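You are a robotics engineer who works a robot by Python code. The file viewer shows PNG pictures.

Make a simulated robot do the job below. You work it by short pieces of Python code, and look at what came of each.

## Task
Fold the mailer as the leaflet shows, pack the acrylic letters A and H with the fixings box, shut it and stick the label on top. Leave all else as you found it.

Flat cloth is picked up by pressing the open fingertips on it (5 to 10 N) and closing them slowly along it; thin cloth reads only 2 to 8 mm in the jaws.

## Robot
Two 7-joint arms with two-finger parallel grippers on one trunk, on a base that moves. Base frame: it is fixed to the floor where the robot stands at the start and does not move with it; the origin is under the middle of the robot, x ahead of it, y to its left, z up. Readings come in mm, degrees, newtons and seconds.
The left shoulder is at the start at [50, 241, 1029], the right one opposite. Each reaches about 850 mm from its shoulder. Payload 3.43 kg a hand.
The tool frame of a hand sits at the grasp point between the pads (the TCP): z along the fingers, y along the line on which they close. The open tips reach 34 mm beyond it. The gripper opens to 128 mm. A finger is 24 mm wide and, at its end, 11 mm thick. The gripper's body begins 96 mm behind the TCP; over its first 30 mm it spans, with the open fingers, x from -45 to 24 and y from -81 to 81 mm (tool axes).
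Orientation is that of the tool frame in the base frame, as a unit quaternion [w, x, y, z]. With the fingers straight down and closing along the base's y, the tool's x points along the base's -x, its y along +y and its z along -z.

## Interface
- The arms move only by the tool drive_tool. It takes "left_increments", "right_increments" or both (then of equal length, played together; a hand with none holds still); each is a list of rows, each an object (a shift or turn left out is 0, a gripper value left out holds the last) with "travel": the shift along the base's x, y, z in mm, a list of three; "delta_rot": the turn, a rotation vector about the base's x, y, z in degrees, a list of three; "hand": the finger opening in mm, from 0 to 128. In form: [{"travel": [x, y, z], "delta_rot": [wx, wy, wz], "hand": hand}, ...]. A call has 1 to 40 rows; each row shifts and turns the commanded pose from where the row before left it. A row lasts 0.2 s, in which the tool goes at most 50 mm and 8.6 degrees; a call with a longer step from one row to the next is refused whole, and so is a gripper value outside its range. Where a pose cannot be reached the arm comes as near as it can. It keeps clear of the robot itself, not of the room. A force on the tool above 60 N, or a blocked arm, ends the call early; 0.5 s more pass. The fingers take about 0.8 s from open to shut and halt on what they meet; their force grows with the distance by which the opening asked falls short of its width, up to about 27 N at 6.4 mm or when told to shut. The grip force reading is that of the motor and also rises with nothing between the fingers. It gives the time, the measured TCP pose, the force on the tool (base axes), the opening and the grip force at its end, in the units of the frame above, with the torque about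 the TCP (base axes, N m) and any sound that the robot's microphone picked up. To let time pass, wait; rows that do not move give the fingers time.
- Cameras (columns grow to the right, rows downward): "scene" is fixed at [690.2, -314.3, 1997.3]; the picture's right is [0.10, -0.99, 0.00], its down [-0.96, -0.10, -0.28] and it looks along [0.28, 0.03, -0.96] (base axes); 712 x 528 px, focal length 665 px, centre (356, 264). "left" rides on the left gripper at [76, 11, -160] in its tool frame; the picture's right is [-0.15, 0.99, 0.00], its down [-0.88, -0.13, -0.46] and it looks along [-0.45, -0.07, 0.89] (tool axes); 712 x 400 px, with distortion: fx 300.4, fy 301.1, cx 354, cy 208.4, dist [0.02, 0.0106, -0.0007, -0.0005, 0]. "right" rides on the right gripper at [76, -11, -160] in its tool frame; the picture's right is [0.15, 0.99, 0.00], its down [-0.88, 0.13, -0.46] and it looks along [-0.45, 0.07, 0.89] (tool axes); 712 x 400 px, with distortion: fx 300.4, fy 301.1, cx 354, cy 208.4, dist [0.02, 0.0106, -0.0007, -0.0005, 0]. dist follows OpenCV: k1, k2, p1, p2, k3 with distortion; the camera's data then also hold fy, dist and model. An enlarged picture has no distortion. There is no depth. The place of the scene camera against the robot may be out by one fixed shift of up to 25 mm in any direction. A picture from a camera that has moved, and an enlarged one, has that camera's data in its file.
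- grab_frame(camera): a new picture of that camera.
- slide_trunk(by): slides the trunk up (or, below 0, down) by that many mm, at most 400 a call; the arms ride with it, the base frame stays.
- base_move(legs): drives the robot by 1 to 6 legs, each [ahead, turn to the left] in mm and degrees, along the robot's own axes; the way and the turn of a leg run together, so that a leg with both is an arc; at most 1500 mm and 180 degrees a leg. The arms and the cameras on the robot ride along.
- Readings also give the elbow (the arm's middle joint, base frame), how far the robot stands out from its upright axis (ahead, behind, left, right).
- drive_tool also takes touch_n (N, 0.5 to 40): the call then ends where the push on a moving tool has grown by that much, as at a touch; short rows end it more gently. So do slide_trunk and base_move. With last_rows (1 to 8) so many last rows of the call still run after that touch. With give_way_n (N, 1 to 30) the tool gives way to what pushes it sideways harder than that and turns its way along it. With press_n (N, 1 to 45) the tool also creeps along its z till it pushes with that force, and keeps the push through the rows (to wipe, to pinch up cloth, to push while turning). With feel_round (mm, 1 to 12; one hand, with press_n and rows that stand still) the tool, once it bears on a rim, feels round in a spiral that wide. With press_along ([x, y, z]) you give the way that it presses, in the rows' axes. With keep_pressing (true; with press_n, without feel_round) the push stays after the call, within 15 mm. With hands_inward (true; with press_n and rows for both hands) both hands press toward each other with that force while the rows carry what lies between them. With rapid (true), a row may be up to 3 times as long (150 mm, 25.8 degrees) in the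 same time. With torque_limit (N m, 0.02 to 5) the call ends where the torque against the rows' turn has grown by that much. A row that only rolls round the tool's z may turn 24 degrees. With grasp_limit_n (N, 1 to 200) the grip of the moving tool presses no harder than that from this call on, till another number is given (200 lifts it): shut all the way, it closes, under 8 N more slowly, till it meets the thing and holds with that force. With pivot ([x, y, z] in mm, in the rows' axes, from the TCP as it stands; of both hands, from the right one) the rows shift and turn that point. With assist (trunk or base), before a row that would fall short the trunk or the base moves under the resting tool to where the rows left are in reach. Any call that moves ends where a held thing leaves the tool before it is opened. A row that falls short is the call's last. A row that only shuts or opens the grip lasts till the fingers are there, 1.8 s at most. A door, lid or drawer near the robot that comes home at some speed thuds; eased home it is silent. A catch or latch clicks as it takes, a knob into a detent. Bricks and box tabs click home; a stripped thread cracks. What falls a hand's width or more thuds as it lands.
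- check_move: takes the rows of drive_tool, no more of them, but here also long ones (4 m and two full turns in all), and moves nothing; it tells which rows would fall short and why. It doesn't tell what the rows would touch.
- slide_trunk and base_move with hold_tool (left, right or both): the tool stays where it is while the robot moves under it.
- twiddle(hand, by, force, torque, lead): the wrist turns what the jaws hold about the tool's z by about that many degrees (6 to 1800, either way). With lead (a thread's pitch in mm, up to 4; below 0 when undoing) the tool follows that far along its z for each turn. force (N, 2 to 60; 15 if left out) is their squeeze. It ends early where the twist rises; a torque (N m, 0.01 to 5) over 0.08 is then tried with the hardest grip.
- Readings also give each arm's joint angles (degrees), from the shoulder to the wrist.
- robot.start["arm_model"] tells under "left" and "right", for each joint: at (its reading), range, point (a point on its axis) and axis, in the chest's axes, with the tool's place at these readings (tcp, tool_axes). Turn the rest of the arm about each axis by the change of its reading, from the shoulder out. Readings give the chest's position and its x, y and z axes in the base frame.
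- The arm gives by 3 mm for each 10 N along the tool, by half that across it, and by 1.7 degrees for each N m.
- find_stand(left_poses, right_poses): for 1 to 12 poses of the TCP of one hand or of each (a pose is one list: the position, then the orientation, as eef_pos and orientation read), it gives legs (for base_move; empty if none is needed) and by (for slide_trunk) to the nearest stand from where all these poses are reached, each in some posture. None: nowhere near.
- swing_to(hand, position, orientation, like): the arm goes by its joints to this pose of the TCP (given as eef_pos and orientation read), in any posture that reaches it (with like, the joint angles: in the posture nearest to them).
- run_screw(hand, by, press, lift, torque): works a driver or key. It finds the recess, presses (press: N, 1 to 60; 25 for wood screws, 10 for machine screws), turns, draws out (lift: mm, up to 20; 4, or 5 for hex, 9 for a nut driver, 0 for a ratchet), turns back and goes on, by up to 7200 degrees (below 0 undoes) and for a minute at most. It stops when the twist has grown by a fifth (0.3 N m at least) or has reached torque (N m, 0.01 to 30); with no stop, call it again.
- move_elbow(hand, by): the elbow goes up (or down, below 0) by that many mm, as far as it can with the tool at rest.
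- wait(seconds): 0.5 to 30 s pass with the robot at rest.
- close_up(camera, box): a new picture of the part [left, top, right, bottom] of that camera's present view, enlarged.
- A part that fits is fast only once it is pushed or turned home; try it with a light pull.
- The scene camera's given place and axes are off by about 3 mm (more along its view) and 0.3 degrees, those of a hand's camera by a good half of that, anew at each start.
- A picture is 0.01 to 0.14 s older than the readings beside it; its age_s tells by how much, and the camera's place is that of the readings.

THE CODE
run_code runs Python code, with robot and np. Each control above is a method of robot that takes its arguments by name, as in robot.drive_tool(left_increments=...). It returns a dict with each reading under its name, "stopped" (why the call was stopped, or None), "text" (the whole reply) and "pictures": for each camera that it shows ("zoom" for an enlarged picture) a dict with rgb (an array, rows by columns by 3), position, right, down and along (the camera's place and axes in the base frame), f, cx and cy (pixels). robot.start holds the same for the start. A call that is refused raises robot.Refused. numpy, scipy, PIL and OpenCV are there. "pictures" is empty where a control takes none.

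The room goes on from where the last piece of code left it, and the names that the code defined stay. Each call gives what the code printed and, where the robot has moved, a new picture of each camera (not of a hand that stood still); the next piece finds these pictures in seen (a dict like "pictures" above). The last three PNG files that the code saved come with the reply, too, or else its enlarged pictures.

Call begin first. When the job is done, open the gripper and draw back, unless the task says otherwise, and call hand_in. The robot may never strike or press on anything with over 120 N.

Request:
begin()

```text
The code runs in /workdir/runs/start0.
t: 0.0
left_eef_pos: [440.0, -20.0, 963.3]
left_orientation: [0.0, -0.002, 1.0, 0.0]
left_contact_force: [0.4, 0.4, -0.5]
left_torque: [-0.02, 0.0, -0.02]
left_gripper_width: 127.9
left_finger_force: 0.0
left_joint angles: [100.2, 4.6, -71.4, 78.0, 96.5, -110.9, 76.4]
left_elbow: [355.5, 246.2, 1090.3]
right_eef_pos: [240.2, -368.6, 985.6]
right_orientation: [0.0, 0.001, 1.0, 0.0]
right_contact_force: [-0.1, 0.4, 0.6]
right_torque: [0.02, 0.0, -0.01]
right_gripper_width: 127.8
right_finger_force: 0.1
right_joint angles: [31.0, 99.2, 9.9, 128.9, -55.2, 114.9, -135.0]
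right_elbow: [38.6, -548.2, 1086.4]
trunk travel left (down, up): [-200.0, 201.0]
robot x, y, heading: [1.2, 0.9, -0.3]
stands out: [485.0, 280.0, 313.0, 615.0]
chest position: [-0.5, -0.2, 1028.0]
chest axes: [[1.0, 0.0, 0.0], [0.0, 1.0, 0.0], [0.0, 0.0, 1.0]]
at 0 s; pictures: scene, right, left
```

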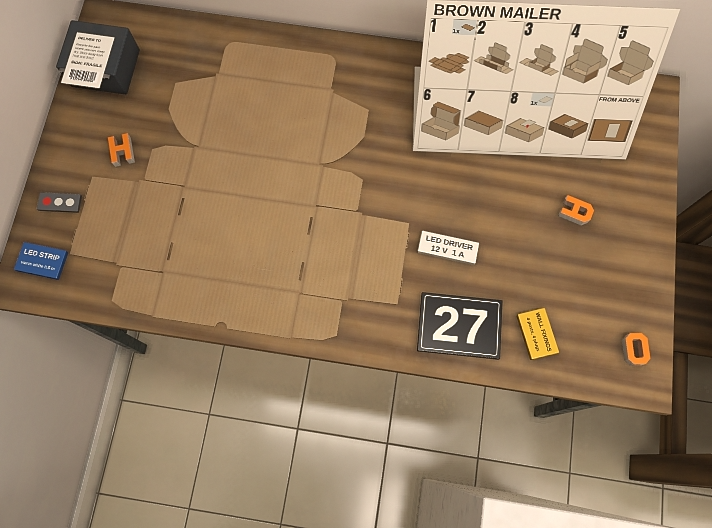

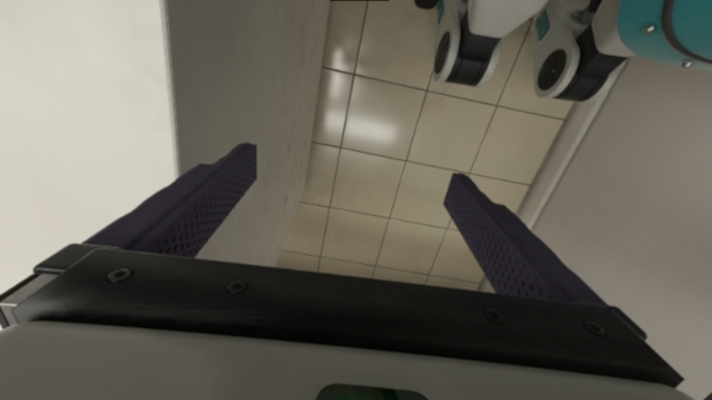

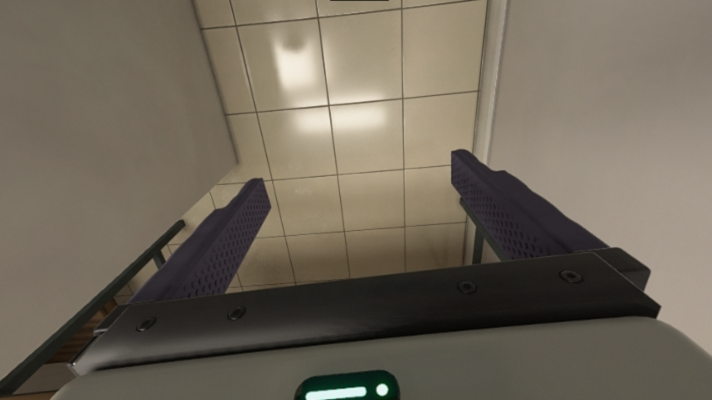

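```python
import numpy as np, cv2, json
from PIL import Image
def save(p,name,scale=1):
    im=Image.fromarray(p['rgb'] if isinstance(p,dict) else p)
    if scale!=1: im=im.resize((int(im.width*scale),int(im.height*scale)),Image.LANCZOS)
    im.save(name)
r=robot.close_up(camera='scene',box=[410,0,550,100]); save(r['pictures']['zoom'],'a.png'); print(r['text'])
r=robot.close_up(camera='scene',box=[545,0,685,100]); save(r['pictures']['zoom'],'b.png')
r=robot.close_up(camera='scene',box=[410,75,660,165]); save(r['pictures']['zoom'],'c.png')
print(robot.start.keys()); print(robot.start['arm_model'])
print({k:v for k,v in robot.start['pictures']['scene'].items() if k!='rgb'})
```

```text
5.09 times; it has an f, cx and cy of its own
dict_keys(['stopped', 'text', 't', 'left_eef_pos', 'left_orientation', 'left_contact_force', 'left_torque', 'left_gripper_width', 'left_finger_force', 'left_joint angles', 'left_elbow', 'right_eef_pos', 'right_orientation', 'right_contact_force', 'right_torque', 'right_gripper_width', 'right_finger_force', 'right_joint angles', 'right_elbow', 'trunk travel left (down, up)', 'robot x, y, heading', 'stands out', 'chest position', 'chest axes', 'pictures', 'arm_model'])
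{'left': {'at': [100.19, 4.64, -71.44, 78.03, 96.46, -110.87, 76.36], 'range': [[-66.0, 170.0], [-23.0, 147.0], [-147.0, 147.0], [2.0, 144.0], [-164.0, 164.0], [-115.0, 115.0], [-172.0, 172.0]], 'point': [[50.0, 176.8, 0.0], [50.0, 241.2, 0.0], [141.2, 248.7, 16.4], [354.5, 247.3, 61.2], [394.9, 165.7, 97.5], [440.2, -19.5, 170.2], [440.2, -19.5, 115.2]], 'axis': [[0.0, -1.0, 0.0], [-0.1769, 0.0, 0.9842], [-0.981, -0.0808, -0.1764], [0.1931, -0.3172, -0.9285], [-0.2221, 0.9076, -0.3562], [-0.9714, -0.2375, 0.0004], [0.0004, 0.0, 1.0]], 'slides': [False, False, False, False, False, False, False], 'tcp': [440.1, -19.5, -65.8], 'tool_axes': [[-1.0, -0.0018, 0.0004], [-0.0018, 1.0, 0.0], [-0.0004, 0.0, -1.0]]}, 'right': {'at': [31.0, 99.25, 9.92, 128.92, -55.21, 114.94, -135.0], 'range': [[-66.0, 170.0], [-23.0, 147.0], [-147.0, 147.0], [2.0, 144.0], [-164.0, 164.0], [-115.0, 115.0], [-172.0, 172.0]], 'point': [[50.0, -176.7, 0.0], [50.0, -241.1, 0.0], [42.3, -332.9, 12.8], [39.5, -546.6, 55.8], [109.2, -500.0, 106.6], [239.9, -369.1, 192.6], [239.9, -369.1, 137.6]], 'axis': [[0.0, -1.0, 0.0], [-0.8571, 0.0, -0.5151], [-0.0828, -0.987, 0.1377], [-0.6485, 0.1583, 0.7446], [0.6407, 0.6416, 0.4216], [-0.7075, 0.7067, -0.0002], [0.0001, -0.0002, -1.0]], 'slides': [False, False, False, False, False, False, False], 'tcp': [239.9, -369.1, -43.4], 'tool_axes': [[-1.0, -0.0006, -0.0001], [-0.0006, 1.0, -0.0002], [0.0001, -0.0002, -1.0]]}}
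{'position': array([ 690.2, -314.3, 1997.3]), 'right': array([ 0.1012, -0.9949,  0.    ]), 'down': array([-0.9557, -0.0972, -0.2778]), 'along': array([ 0.2764,  0.0281, -0.9606]), 'f': 664.7, 'cx': 356.0, 'cy': 264.0, 'age_s': 0.105}
at 0 s; pictures: a.png, b.png, c.png
```

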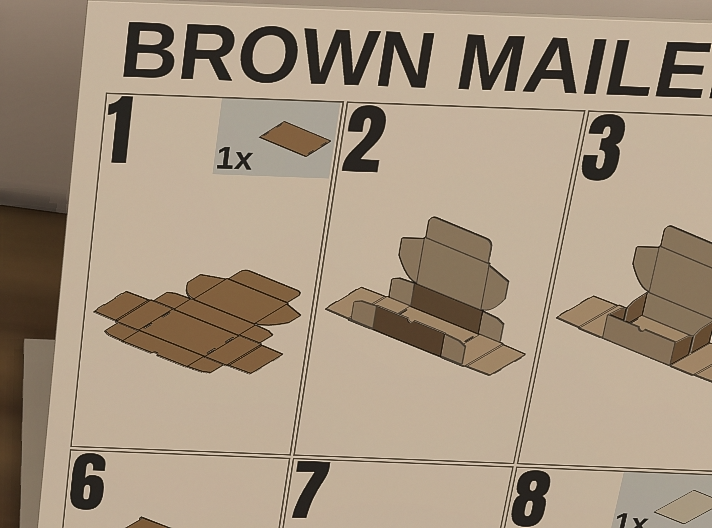

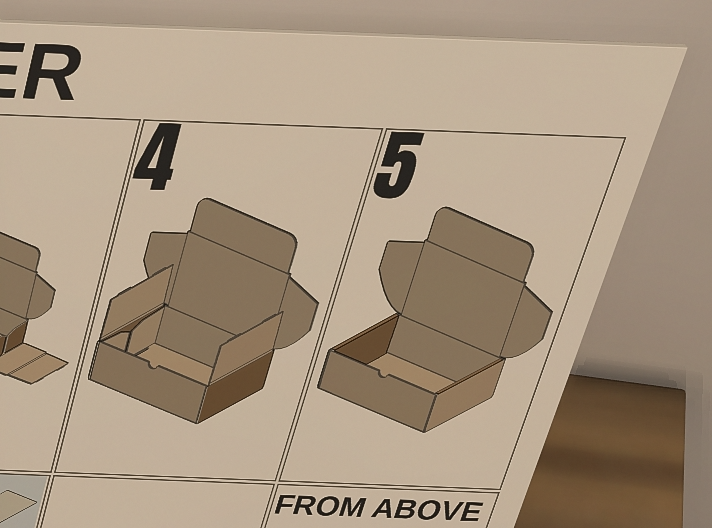

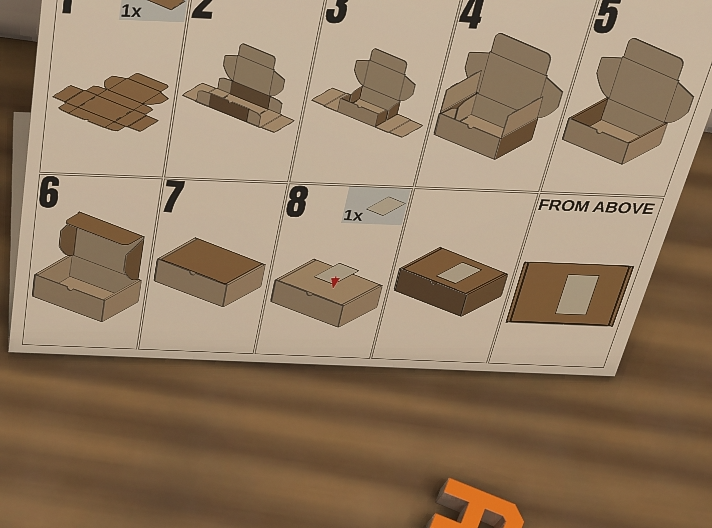

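```python
def zoom(box,name,cam='scene'):
    r=robot.close_up(camera=cam,box=box); p=r['pictures']['zoom']; save(p,name); return p
def tile(ims,name,cols=2):
    h=max(i.shape[0] for i in ims); w=max(i.shape[1] for i in ims)
    rows=(len(ims)+cols-1)//cols
    o=np.zeros((rows*h,cols*w,3),np.uint8)
    for k,i in enumerate(ims): o[(k//cols)*h:(k//cols)*h+i.shape[0],(k%cols)*w:(k%cols)*w+i.shape[1]]=i
    Image.fromarray(o).save(name)
Z=lambda b,cam='scene': robot.close_up(camera=cam,box=b)['pictures']['zoom']
tile([Z(b)['rgb'] for b in ([468,35,522,80],[514,35,568,80],[555,35,615,88],[600,35,660,88])],'a.png')
tile([Z(b)['rgb'] for b in ([412,95,472,145],[455,100,515,145],[495,92,560,148],[540,100,640,150])],'b.png')
```

```text
at 0 s; pictures: a.png, b.png
```

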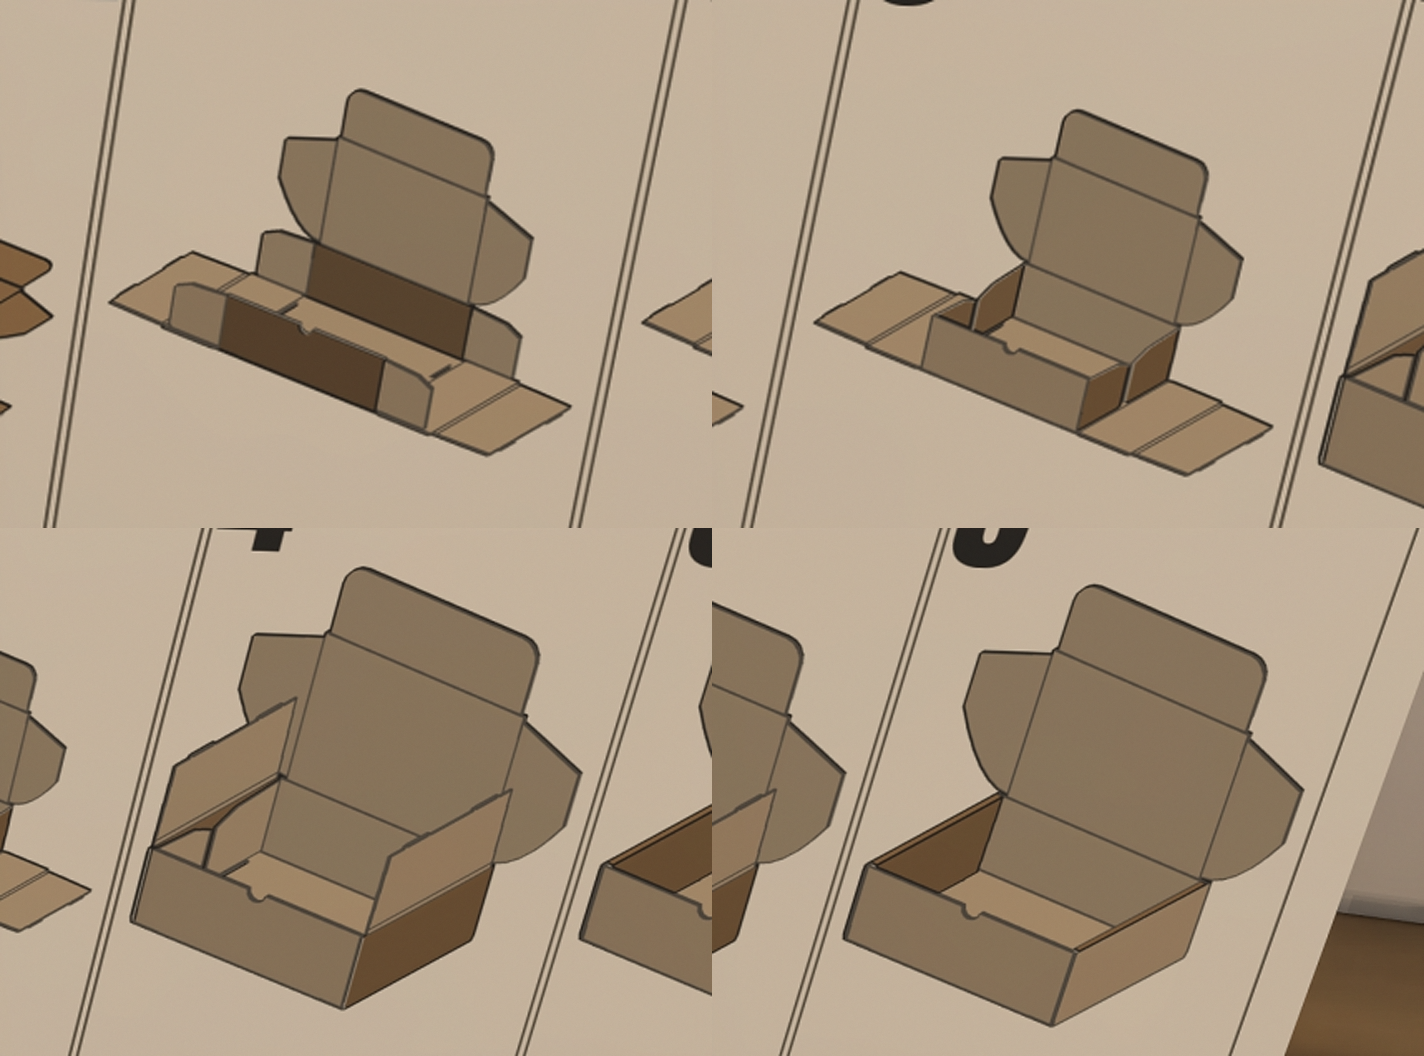

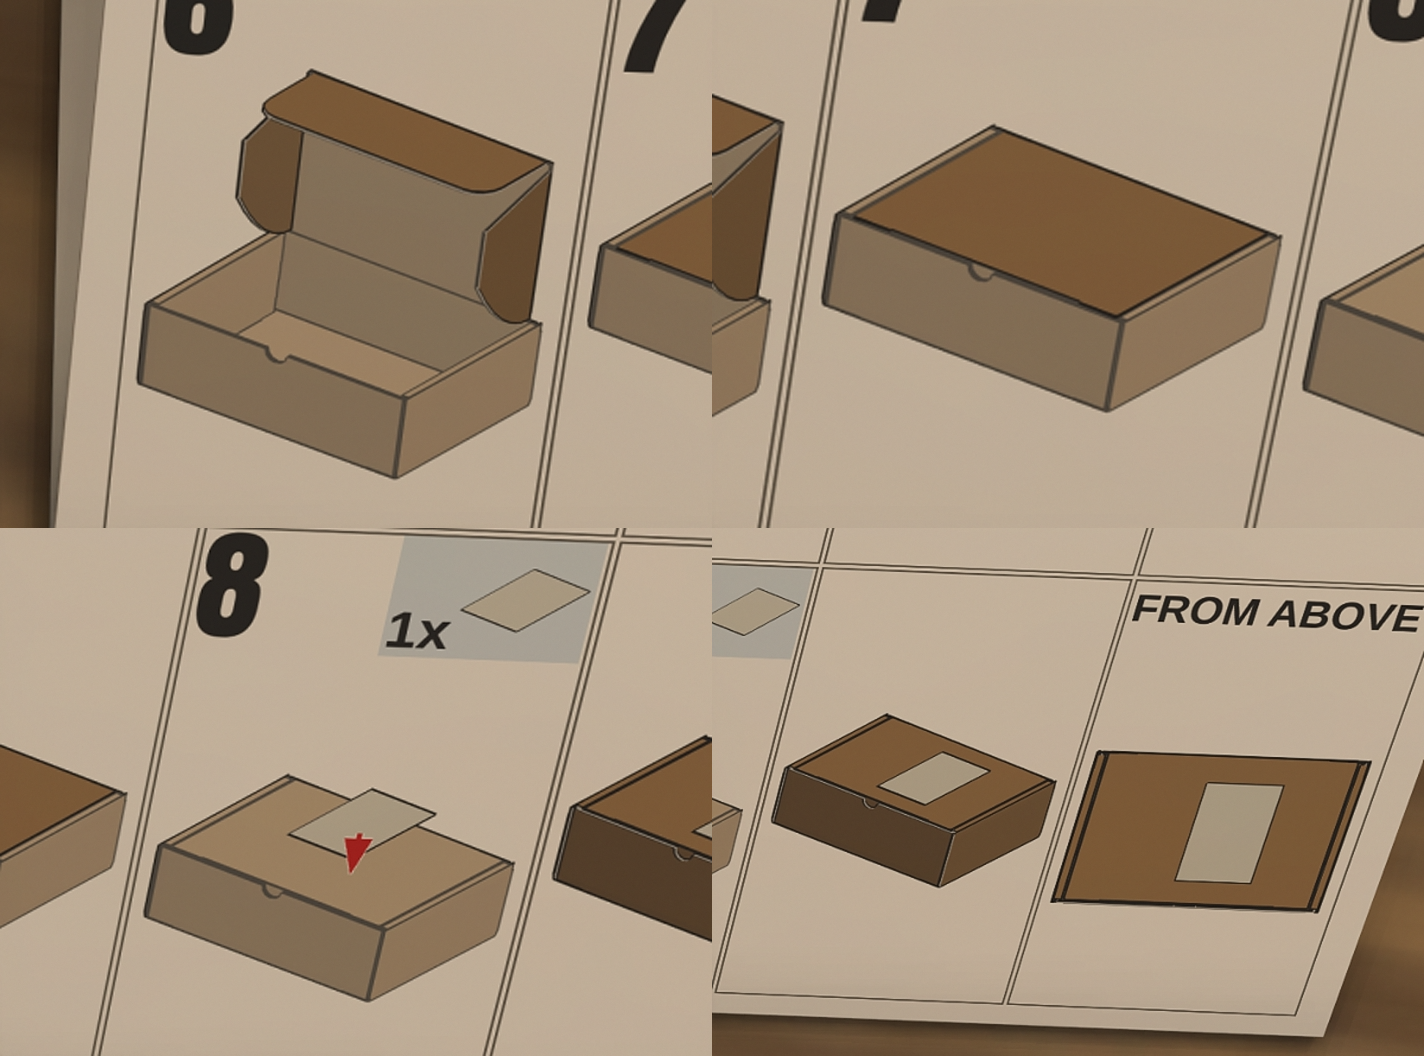

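```python
zoom([50,20,430,350],'a.png'); zoom([0,0,200,148],'b.png'); zoom([400,170,712,401],'c.png')
```

```text
at 0 s; pictures: a.png, b.png, c.png
```

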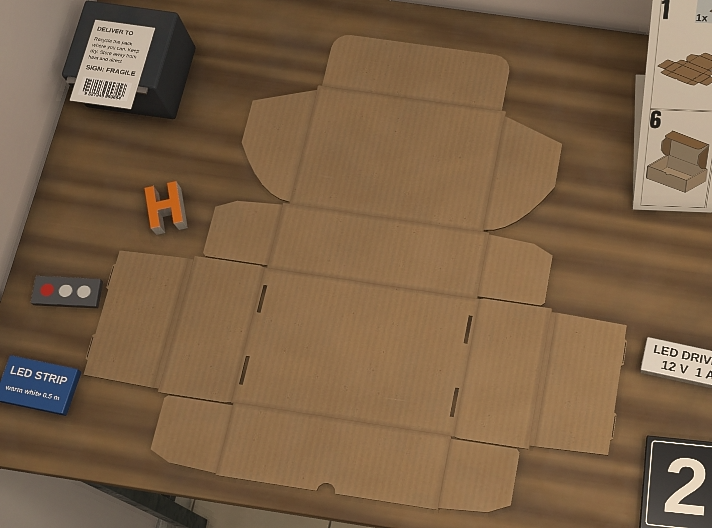

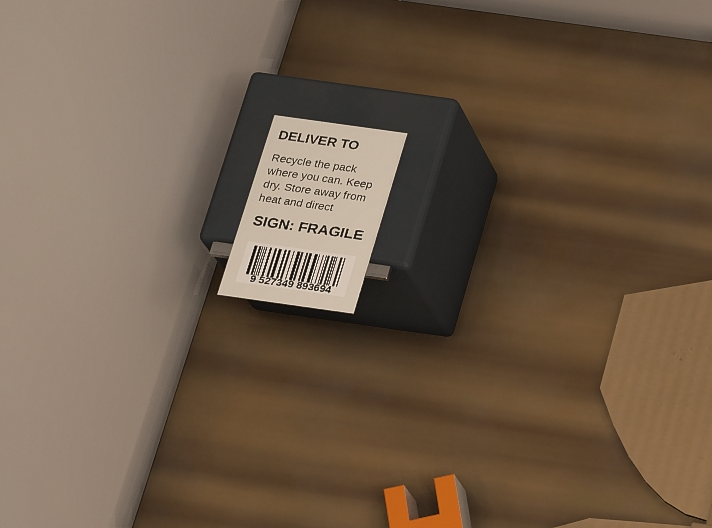

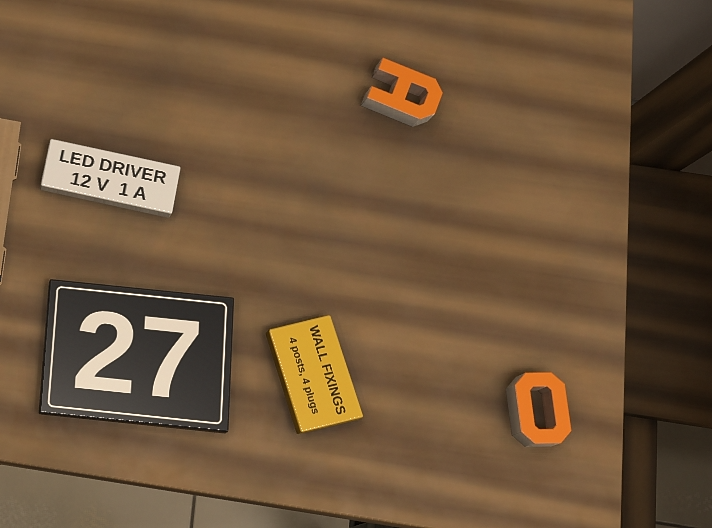

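```python
from scipy.spatial.transform import Rotation as R
np.set_printoptions(precision=1,suppress=True,linewidth=160)
def ray(p,u,v):
    if 'dist' in p and p.get('dist') is not None:
        K=np.array([[p['f'],0,p['cx']],[0,p.get('fy',p['f']),p['cy']],[0,0,1.]])
        x,y=cv2.undistortPoints(np.array([[[u,v]]],float),K,np.array(p['dist'],float))[0,0]
    else:
        x=(u-p['cx'])/p['f']; y=(v-p['cy'])/p['f']
    d=np.array(p['along'])+x*np.array(p['right'])+y*np.array(p['down'])
    return np.array(p['position'],float),d/np.linalg.norm(d)
def onz(p,u,v,z):
    o,d=ray(p,u,v); return o+d*(z-o[2])/d[2]
def proj(p,P):
    P=np.atleast_2d(np.array(P,float))-np.array(p['position'])
    c=np.stack([P@np.array(p['right']),P@np.array(p['down']),P@np.array(p['along'])],1)
    if 'dist' in p and p.get('dist') is not None:
        K=np.array([[p['f'],0,p['cx']],[0,p.get('fy',p['f']),p['cy']],[0,0,1.]])
        return cv2.projectPoints(c,np.zeros(3),np.zeros(3),K,np.array(p['dist'],float))[0][:,0]
    return np.stack([p['cx']+p['f']*c[:,0]/c[:,2],p['cy']+p['f']*c[:,1]/c[:,2]],1)
def tri(obs):
    A=np.zeros((3,3));b=np.zeros(3)
    rs=[ray(*o) for o in obs]
    for o,d in rs:
        M=np.eye(3)-np.outer(d,d);A+=M;b+=M@o
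    P=np.linalg.solve(A,b)
    return P,[round(float(np.linalg.norm(np.cross(P-o,d))),1) for o,d in rs]
S0=robot.start['pictures']['scene']
for n,(u,v) in dict(fl=(0,310),fr=(671,413),br=(680,77),bl=(84,0),H=(121,149),A=(577,210),fix=(538,333),bFL=(174,270),bFR=(290,293),bBL=(184,186),bBR=(320,207),lidtop=(280,47),front=(222,327),left=(80,215),right=(405,263),label=(85,60)).items():
    print(n,onz(S0,u,v,750))
print('floor', [onz(S0,u,v,0) for u,v in [(420,480),(85,480),(130,350),(545,410),(135,350)]])
print({k:v for k,v in robot.start['pictures']['left'].items() if k!='rgb'})
```

```text
fl [888.9 391.2 750. ]
fr [ 824.5 -881.5  750. ]
br [1530.6 -921.4  750. ]
bl [1591.7  380.8  750. ]
H [1245.1  227.9  750. ]
A [1205.7 -706.3  750. ]
fix [ 948.5 -635.   750. ]
bFL [1001.1   73.7  750. ]
bFR [ 978.3 -157.   750. ]
bBL [1177.2   84.8  750. ]
bBR [1160. -194.  750.]
lidtop [1517.3  -65.4  750. ]
front [899.3 -37.  750. ]
left [1094.6  280.6  750. ]
right [1060.8 -372.9  750. ]
label [1443.2  346.2  750. ]
floor [array([ 643.8, -503. ,    0. ]), array([546.9, 450. ,   0. ]), array([927.4, 394.8,   0. ]), array([ 876.4, -854.2,    0. ]), array([928.9, 379.8,   0. ])]
{'position': array([ 365.1,   -8.3, 1121.3]), 'right': array([0.1, 1. , 0. ]), 'down': array([ 0.9, -0.1,  0.5]), 'along': array([ 0.5, -0.1, -0.9]), 'f': 300.4, 'cx': 354.0, 'cy': 208.4, 'fy': 301.1, 'dist': array([ 0.,  0., -0., -0.,  0.]), 'model': 'radial', 'age_s': 0.12}
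at 0 s; pictures: none, as the robot has not moved
```

```python
REF={}
for n,b in dict(bl=[60,150,220,269],bl2=[60,220,220,339],br=[270,160,430,279],br2=[270,235,430,354],lid1=[160,35,320,154],lid2=[240,45,400,164],lidlow=[140,100,380,278],left=[0,120,220,283],full=[50,20,430,350],right=[400,170,712,401],lab=[40,10,160,99]).items():
    REF[n]=Z(b)
tile([REF[k]['rgb'] for k in ['bl','br','bl2','br2']],'a.png')
tile([REF[k]['rgb'] for k in ['lid1','lid2','lab','left']],'b.png')
print([onz(S0,483,497,z) for z in (700,800,900,1000)])
```

```text
[array([ 642. , -554.7,  700. ]), array([ 645.8, -536.2,  800. ]), array([ 649.5, -517.6,  900. ]), array([ 653.2, -499.1, 1000. ])]
at 0 s; pictures: a.png, b.png
```

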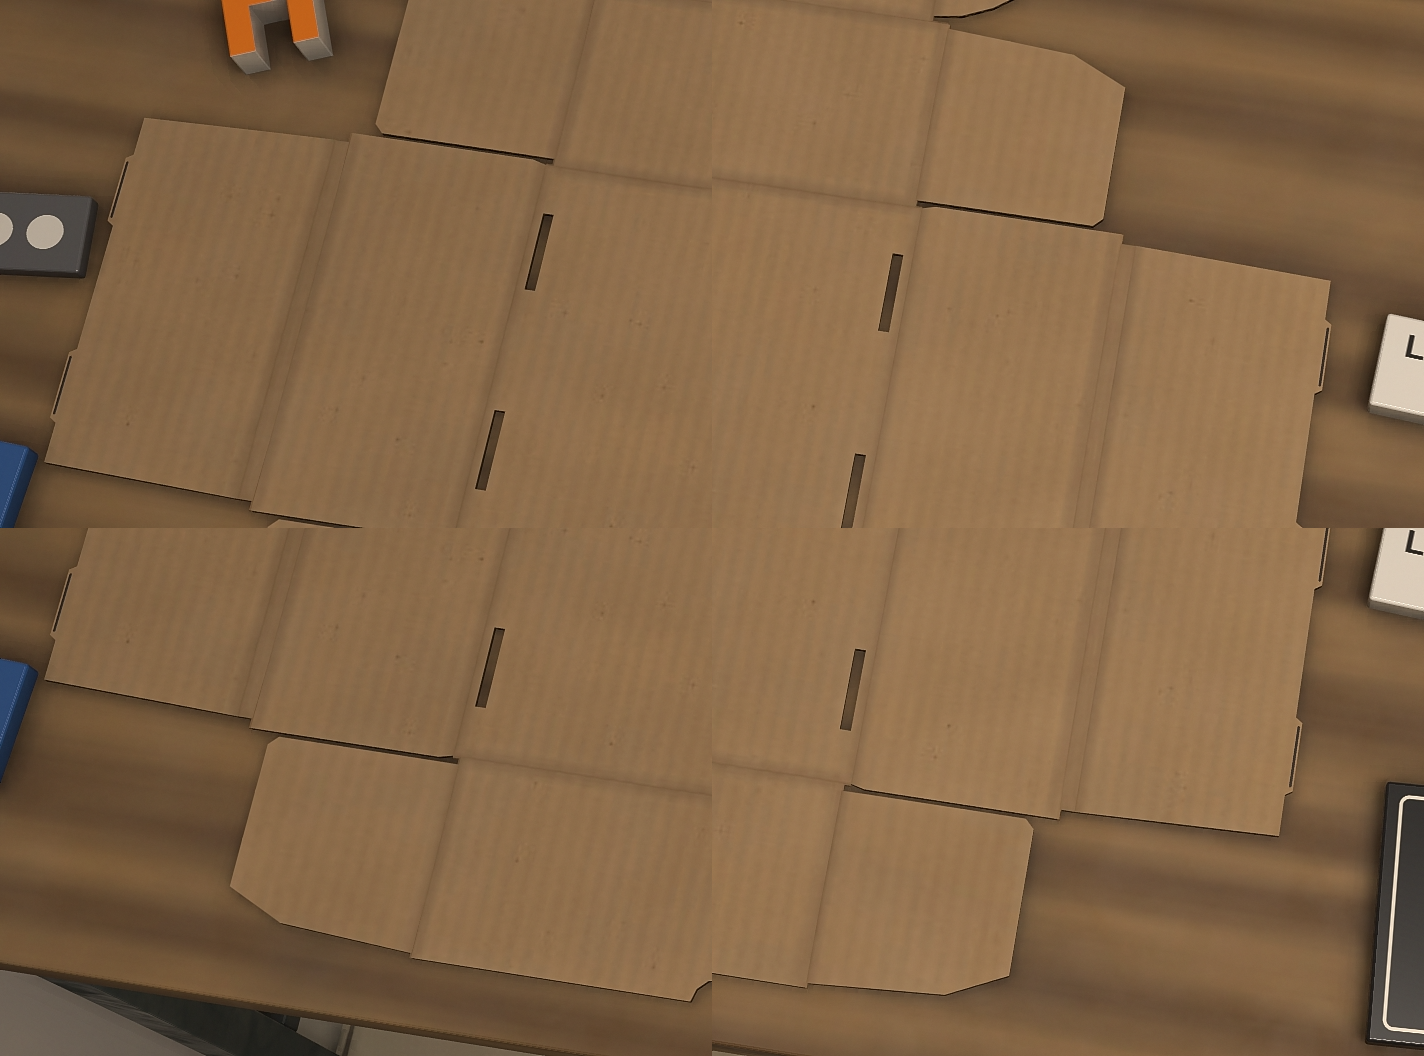

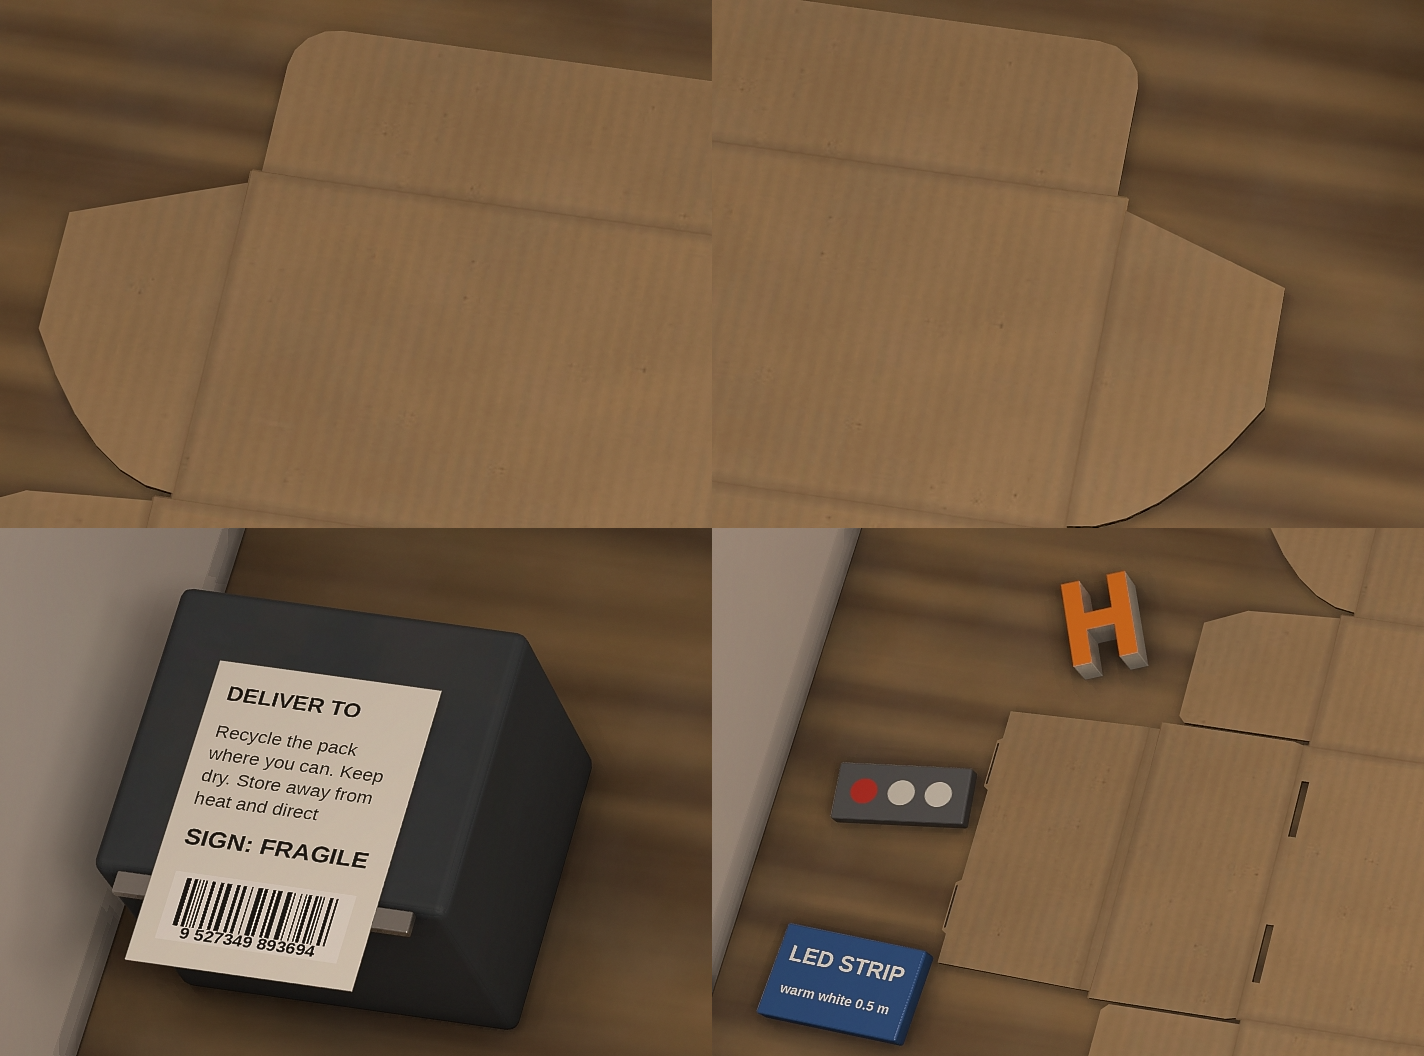

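```python
ST=dict(robot.start)
def upd(r):
    for k,v in r.items():
        if k not in('pictures','text'): ST[k]=v
    return r
def q2R(q): return R.from_quat([q[1],q[2],q[3],q[0]])
def R2q(r): x,y,z,w=r.as_quat(); return [float(w),float(x),float(y),float(z)]
def pos(h): return np.array(ST[h+'_eef_pos'],float)
def rot(h): return q2R(ST[h+'_orientation'])
def frc(h): return np.array(ST[h+'_contact_force'],float)
def U(v): v=np.array(v,float); return v/np.linalg.norm(v)
def ori(z,x=None,y=None):
    z=U(z)
    if x is not None:
        x=np.array(x,float); x=U(x-z*(x@z)); y=np.cross(z,x)
    else:
        y=np.array(y,float); y=U(y-z*(y@z)); x=np.cross(y,z)
    return R.from_matrix(np.stack([x,y,z],1))
DOWN=ori([0,0,-1],x=[-1,0,0])
def rv(v): return R.from_rotvec(np.radians(v))
def seg(p0,r0,p1,r1,step=40,astep=8,n=None):
    d=np.array(p1,float)-p0; w=np.degrees((r1*r0.inv()).as_rotvec())
    if n is None: n=max(1,int(np.ceil(max(np.linalg.norm(d)/step,np.linalg.norm(w)/astep)-1e-9)))
    return [dict(travel=(d/n).tolist(),delta_rot=(w/n).tolist()) for _ in range(n)]
def path(h,wps,step=40,astep=8,start=None):
    p,r=(pos(h),rot(h)) if start is None else start; rows=[]
    for w in wps:
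        p1=p if w[0] is None else np.array(w[0],float); r1=r if len(w)<2 or w[1] is None else w[1]
        s=seg(p,r,p1,r1,step,astep)
        if len(w)>2 and w[2] is not None: s[0]['hand']=w[2]
        rows+=s; p,r=p1,r1
    return rows
def show(hs=('left','right')):
    if isinstance(hs,str): hs=[hs]
    for h in hs:
        m=rot(h).as_matrix()
        print(h,'t=%.0f'%ST['t'],'p',pos(h),'z',np.array2string(m[:,2],precision=2),'x',np.array2string(m[:,0],precision=2),'F',frc(h),'w',ST[h+'_gripper_width'],'g',ST[h+'_finger_force'],'stop:',ST.get('stopped'))
LAST={}
def drive(**kw):
    r=upd(robot.drive_tool(**kw)); LAST['r']=r
    extra=[l for l in r['text'].split('\n') if not any(l.startswith(s) for s in('t:','left_','right_','trunk travel','robot x','stands out','chest ')) and l.strip()]
    if extra: print('  >>',' | '.join(extra))
    return r
def run(h,rows,**kw):
    for i in range(0,len(rows),40):
        r=drive(**{h+'_increments':rows[i:i+40]},**kw)
        if r['stopped']: break
    return r
def go(h,p=None,r=None,w=None,step=40,astep=8,quiet=False,**kw):
    res=run(h,path(h,[(p,r,w)],step,astep),**kw)
    if not quiet: show(h)
    return res
def rel(h,d,**kw): return go(h,pos(h)+np.array(d,float),**kw)
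def grip(h,w,**kw):
    r=run(h,[dict(hand=w)],**kw); show(h); return r
def chk(h,wps):
    r=robot.check_move(**{h+'_increments':path(h,wps,step=200,astep=40)}); print(r['text']); return r
go('left',[400,150,1050],DOWN); go('right',[350,-250,1050],DOWN)
r=upd(robot.base_move(legs=[[300,0]])); print(r['text'])
```

```text
>> left joints allow a turn about the tool's z of: [240.0, -130.0] | the left forearm leant on something, up to 35 N | stops so far: 1 | stopped in row 5 (left hand): the arm was blocked (forearm on something outside); the commanded pose is now the measured one
left t=2 p [ 401.9  135.  1040. ] z [ 0. -0. -1.] x [-1.  0. -0.] F [-0.1 -0.4  0.4] w 127.9 g 0.1 stop: stopped in row 5 (left hand): the arm was blocked (forearm on something outside); the commanded pose is now the measured one
  >> right joints allow a turn about the tool's z of: [320.0, -40.0] | the left forearm leant on something, up to 8 N | stops so far: 1
right t=3 p [ 350.2 -248.6 1050.2] z [-0. -0. -1.] x [-1.  0.  0.] F [-0.6  0.2 -0.5] w 127.8 g 0.2 stop: None
t: 7.0
left_eef_pos: [439.8, 132.0, 1041.6]
left_orientation: [0.002, 0.003, 1.0, -0.001]
left_contact_force: [0.3, 0.1, 0.7]
left_torque: [0.0, -0.02, -0.01]
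left_gripper_width: 127.9
left_finger_force: 0.1
left_joint angles: [125.9, 32.6, -90.8, 94.6, 122.4, -105.1, 66.1]
left_elbow: [306.5, 388.0, 1187.4]
right_eef_pos: [387.5, -251.2, 1050.3]
right_orientation: [0.001, 0.0, 1.0, 0.0]
right_contact_force: [-0.7, -0.1, -0.6]
right_torque: [0.01, -0.02, 0.03]
right_gripper_width: 127.8
right_finger_force: 0.1
right_joint angles: [-12.5, 138.6, 40.7, 106.7, -39.2, 92.0, -138.8]
right_elbow: [157.1, -437.5, 1263.0]
the left forearm leant on something, up to 34 N
trunk travel left (down, up): [-199.0, 202.0]
robot x, y, heading: [38.7, -3.0, -0.0]
stands out: [445.0, 280.0, 449.0, 513.0]
chest position: [38.3, -2.4, 1027.9]
chest axes: [[1.0, -0.0007, 0.0014], [0.0007, 1.0, 0.0024], [-0.0014, -0.0024, 1.0]]
stops so far: 2
stopped in leg 1: the robot was blocked (the scanner: something stands in an arm's way); the commanded pose is now the measured one
at 7 s; pictures: scene, right, left
```

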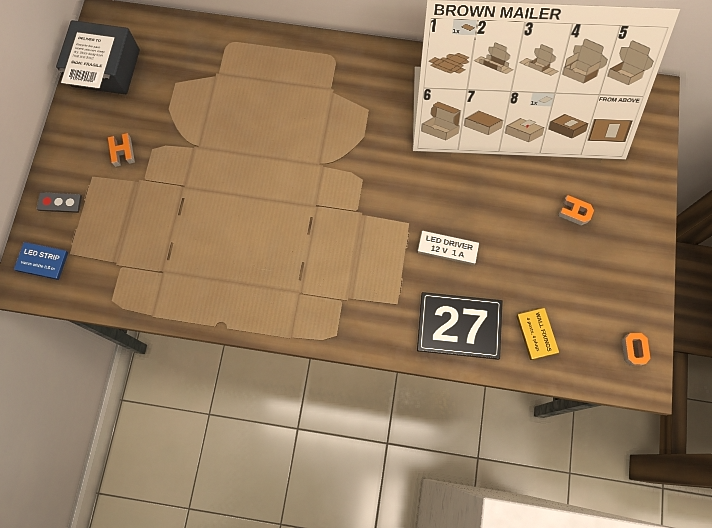

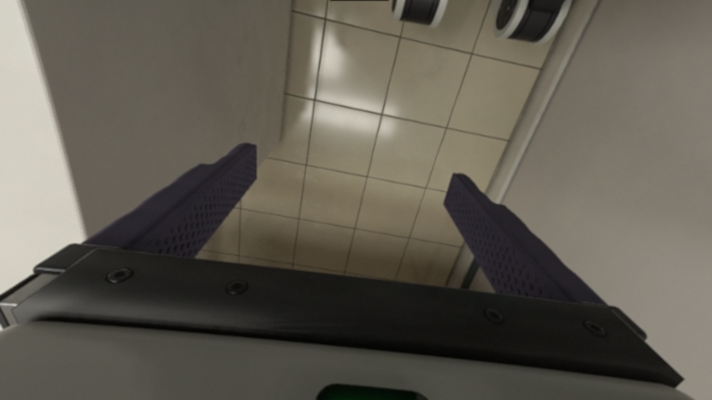

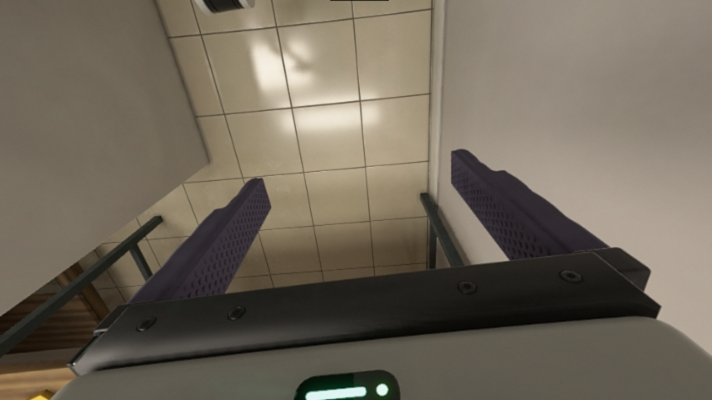

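```python
class Halt(Exception): pass
def drive(ok=False,**kw):
    r=upd(robot.drive_tool(**kw)); LAST['r']=r
    extra=[l for l in r['text'].split('\n') if not any(l.startswith(s) for s in('t:','left_','right_','trunk travel','robot x','stands out','chest ','stops so far','left joints allow','right joints allow')) and l.strip()]
    if extra: print('  >>',' | '.join(extra))
    if r['stopped'] and not ok and 'touch_n' not in kw:
        show(); raise Halt(r['stopped'])
    return r
def show(hs=('left','right')):
    if isinstance(hs,str): hs=[hs]
    for h in hs:
        m=rot(h).as_matrix()
        print(h[0].upper(),'t=%.0f'%ST['t'],'p',pos(h),'z',np.array2string(m[:,2],precision=2),'x',np.array2string(m[:,0],precision=2),'F',frc(h),'w',ST[h+'_gripper_width'],'g',ST[h+'_finger_force'],'elb',np.round(ST[h+'_elbow']).astype(int))
for i in range(3):
    rel('left',[10,-40,-20],step=20)
print(LAST['r']['text'])
```

```text
>> the left forearm leant on something, up to 21 N
L t=8 p [ 449.8   95.  1020.1] z [ 0. -0. -1.] x [-1.  0. -0.] F [-0.4 -0.1 -0.9] w 127.9 g 0.1 elb [ 330  363 1186]
L t=9 p [ 459.9   55.7 1001.1] z [ 0. -0. -1.] x [-1.  0. -0.] F [-0.4 -0.5  0.6] w 127.9 g 0.2 elb [ 344  331 1182]
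L t=10 p [468.3  14.  980.1] z [-0. -0. -1.] x [-1.  0. -0.] F [0.8 0.3 0.2] w 127.9 g 0.0 elb [ 358  291 1178]
t: 10.0
left_eef_pos: [468.3, 14.0, 980.1]
left_orientation: [0.0, 0.002, 1.0, -0.001]
left_contact_force: [0.8, 0.3, 0.2]
left_torque: [0.0, -0.02, 0.02]
left_gripper_width: 127.9
left_finger_force: 0.0
left_joint angles: [118.8, 13.2, -93.5, 84.1, 117.6, -95.9, 71.3]
left_elbow: [358.2, 291.2, 1178.3]
right_eef_pos: [389.4, -249.1, 1049.8]
right_orientation: [0.0, 0.0, 1.0, -0.001]
right_contact_force: [0.2, 0.4, -0.3]
right_torque: [0.05, 0.02, 0.0]
right_gripper_width: 127.8
right_finger_force: 0.1
right_joint angles: [-12.6, 138.5, 40.6, 106.9, -39.3, 91.9, -138.8]
right_elbow: [156.9, -437.4, 1258.6]
left joints allow a turn about the tool's z of: [250.0, -130.0]
trunk travel left (down, up): [-199.0, 202.0]
robot x, y, heading: [38.7, -3.0, -0.0]
stands out: [476.0, 280.0, 351.0, 511.0]
chest position: [37.7, 0.1, 1028.1]
chest axes: [[1.0, -0.0007, 0.0], [0.0007, 1.0, -0.0001], [0.0, 0.0001, 1.0]]
stops so far: 2
at 10 s; pictures: scene, left
```

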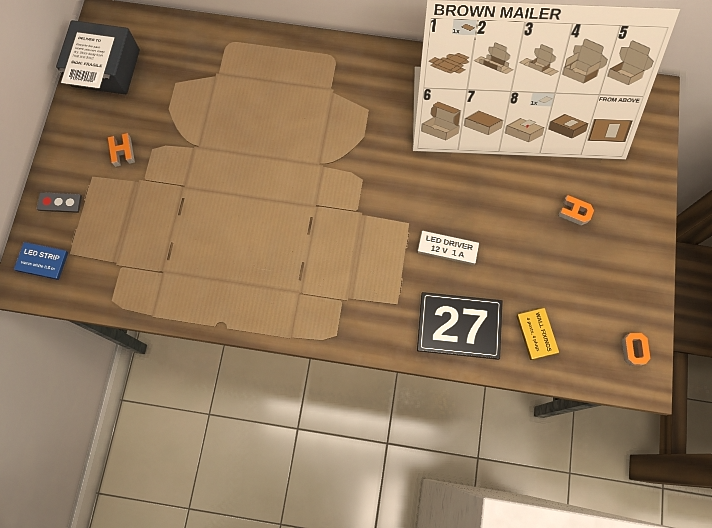

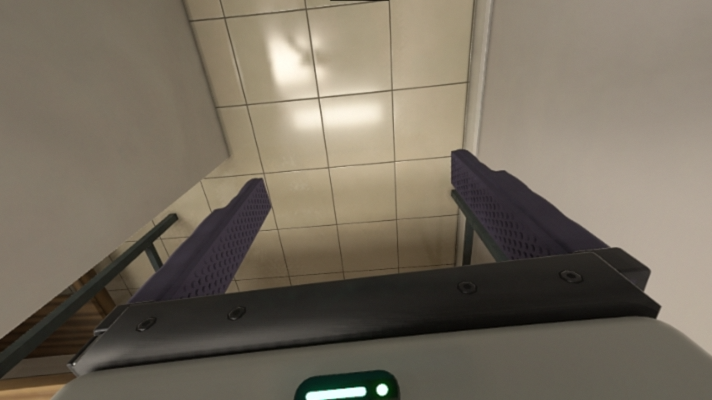

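```python
L=seen['left']
print('counter',[onz(L,u,v,0) for u,v in [(183,0),(205,75),(230,157)]])
print('wall',[onz(L,u,v,0) for u,v in [(476,0),(470,100),(459,210)]])
print('legs',[onz(L,u,v,0) for u,v in [(455,190),(177,214)]])
print('table left',[onz(S0,u,v,750) for u,v in [(0,255),(84,0)]])
AM=robot.start['arm_model']
def fk(h,q,all=False):
    m=AM[h]; Rm=np.eye(3); t=np.zeros(3); pts=[]; axs=[]
    for i in range(7):
        p=np.array(m['point'][i]); a=U(m['axis'][i])
        pts.append(Rm@p+t); axs.append(Rm@a)
        Ri=R.from_rotvec(a*np.radians(q[i]-m['at'][i])).as_matrix()
        t=t+Rm@(p-Ri@p); Rm=Rm@Ri
    T=Rm@np.array(m['tcp'])+t; A=Rm@np.array(m['tool_axes']).T
    return (T,A,np.array(pts),np.array(axs)) if all else (T,A)
def chest(): return np.array(ST['chest position'],float),np.array(ST['chest axes'],float).T
for h in('left','right'):
    T,A,P,_=fk(h,ST[h+'_joint angles'],True); c,C=chest(); print(C@T+c,pos(h),C@P[3]+c,ST[h+'_elbow'])
    print(fk(h,[0]*7,True))
```

```text
counter [array([ 176.9, -476.5,   -0. ]), array([ 385.2, -491.4,    0. ]), array([ 676., -506.,    0.])]
wall [array([309.2, 421.8,   0. ]), array([601.9, 413.9,   0. ]), array([1043.7,  380.1,    0. ])]
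legs [array([947.5, 363.1,   0. ]), array([ 884.8, -812.2,    0. ])]
table left [array([996.7, 418.6, 750. ]), array([1591.7,  380.8,  750. ])]
[468.   15.6 979.1] [468.3  14.  980.1] [ 357.   292.4 1174.6] [358.2, 291.2, 1178.3]
(array([  50.1,  241.1, -846. ]), array([[-1., -0.,  0.],
       [-0.,  1., -0.],
       [-0., -0., -1.]]), array([[  50. ,  176.8,    0. ],
       [  50. ,  241.2,    0. ],
       [  50. ,  241.2,  -93. ],
       [  70.1,  241.1, -310. ],
       [  50.1,  241.1, -406. ],
       [  50.1,  241.1, -610. ],
       [  50.1,  241.1, -665. ]]), array([[ 0., -1.,  0.],
       [ 1.,  0., -0.],
       [-0.,  0.,  1.],
       [-0., -1.,  0.],
       [-0.,  0.,  1.],
       [ 0., -1.,  0.],
       [-0.,  0.,  1.]]))
[ 388.  -249.3 1048.9] [ 389.4 -249.1 1049.8] [ 154.8 -436.8 1259.9] [156.9, -437.4, 1258.6]
(array([  50.2, -241. , -846.1]), array([[-1., -0.,  0.],
       [-0.,  1.,  0.],
       [-0.,  0., -1.]]), array([[  50. , -176.7,    0. ],
       [  50. , -241.1,    0. ],
       [  50. , -241.1,  -93. ],
       [  70.1, -241.1, -310.1],
       [  50.1, -241.1, -406.1],
       [  50.2, -241.1, -610.1],
       [  50.2, -241.1, -665.1]]), array([[ 0., -1.,  0.],
       [-1.,  0., -0.],
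       [ 0.,  0., -1.],
       [-0., -1., -0.],
       [ 0.,  0., -1.],
       [ 0., -1., -0.],
       [ 0.,  0., -1.]]))
at 10 s; pictures: none, as the robot has not moved
```

```python
R0=robot.start['pictures']['right']; R1=robot.grab_frame(camera='right')['pictures']['right']
for z in (850,900,950,1000):
    print(z,[onz(R0,u,v,z) for u,v in[(165,0),(180,175)]],[onz(R1,u,v,z) for u,v in[(20,0),(83,235)]])
print(ST['right_joint angles'])
rr=rv([0,30,0])*DOWN
chk('right',[([350,-200,1050],rr)])
```

```text
850 [array([ 151.1, -534.9,  850. ]), array([ 301.9, -541.8,  850. ])] [array([ 322.3, -582.6,  850. ]), array([ 593.2, -598.4,  850. ])]
900 [array([ 153.3, -508.7,  900. ]), array([ 278.5, -514.4,  900. ])] [array([ 321. , -538.1,  900. ]), array([ 554.5, -551.6,  900. ])]
950 [array([ 155.4, -482.5,  950. ]), array([ 255. , -487.1,  950. ])] [array([ 319.7, -493.5,  950. ]), array([ 515.8, -504.9,  950. ])]
1000 [array([ 157.5, -456.3, 1000. ]), array([ 231.6, -459.7, 1000. ])] [array([ 318.4, -448.9, 1000. ]), array([ 477.1, -458.1, 1000. ])]
[-12.6, 138.5, 40.6, 106.9, -39.3, 91.9, -138.8]
every row is in reach
at 10 s; pictures: scene
```

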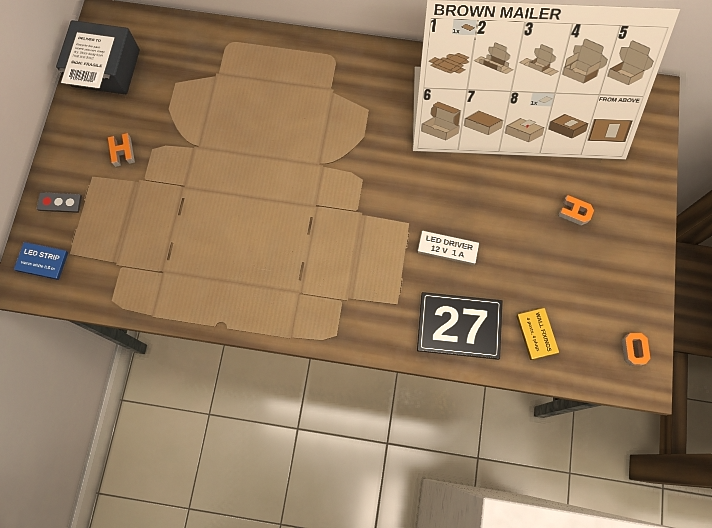

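```python
go('right',[370,-220,1050],rr)
```

```text
R t=11 p [ 369.7 -220.1 1052.6] z [-0.5   0.   -0.87] x [-0.87 -0.    0.5 ] F [ 0.9  0.2 -0.9] w 127.8 g 0.1 elb [ 249 -403 1241]
at 11 s; pictures: scene, right
```

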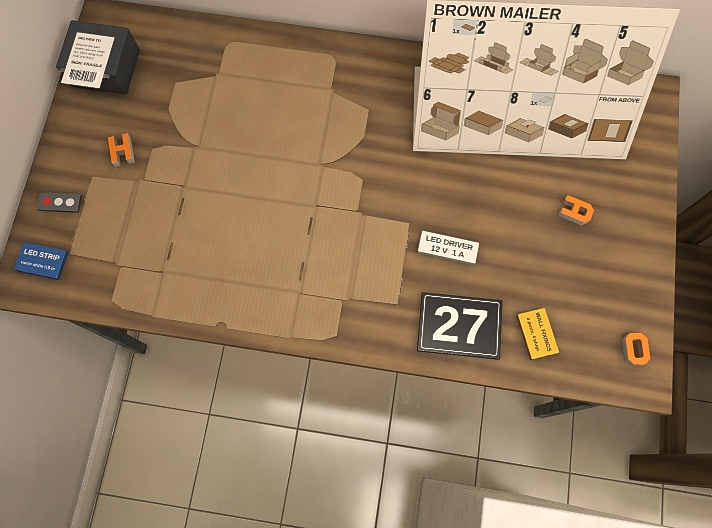

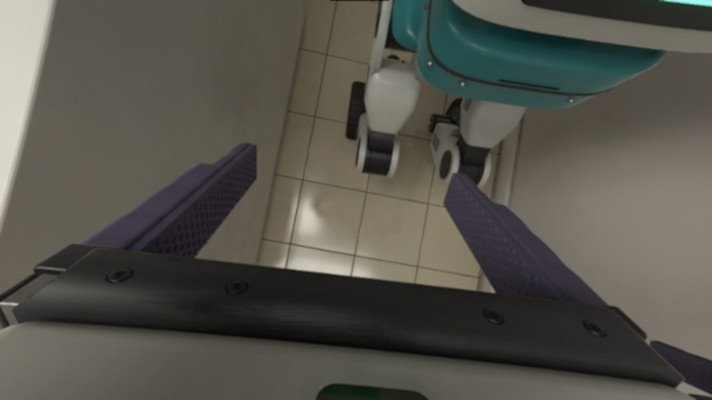

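```python
go('right',[400,-200,1080],DOWN)
def base(legs,**kw):
    r=upd(robot.base_move(legs=legs,**kw)); print(ST['robot x, y, heading'],ST['stands out'],r['stopped']); 
    if r['stopped']: print(r['text']); raise Halt(r['stopped'])
    return r
base([[0,-19],[480,0],[0,16]]); show()
```

```text
R t=12 p [ 401.2 -198.1 1079.4] z [ 0.  0. -1.] x [-1.  0. -0.] F [ 0.  -0.4 -0.7] w 127.8 g 0.0 elb [ 195 -413 1265]
[482.9, -157.4, -3.5] [476.0, 280.0, 351.0, 486.0] None
L t=17 p [ 916.5 -167.5  980.3] z [ 0. -0. -1.] x [-1.    0.06 -0.  ] F [-0.8 -0.7 -1.1] w 127.9 g 0.1 elb [ 819  118 1172]
R t=17 p [ 835.4 -378.2 1077.7] z [-0.  0. -1.] x [-1.    0.06  0.  ] F [0.4 0.5 0.7] w 127.8 g 0.1 elb [ 619 -582 1261]
at 17 s; pictures: scene, right, left
```

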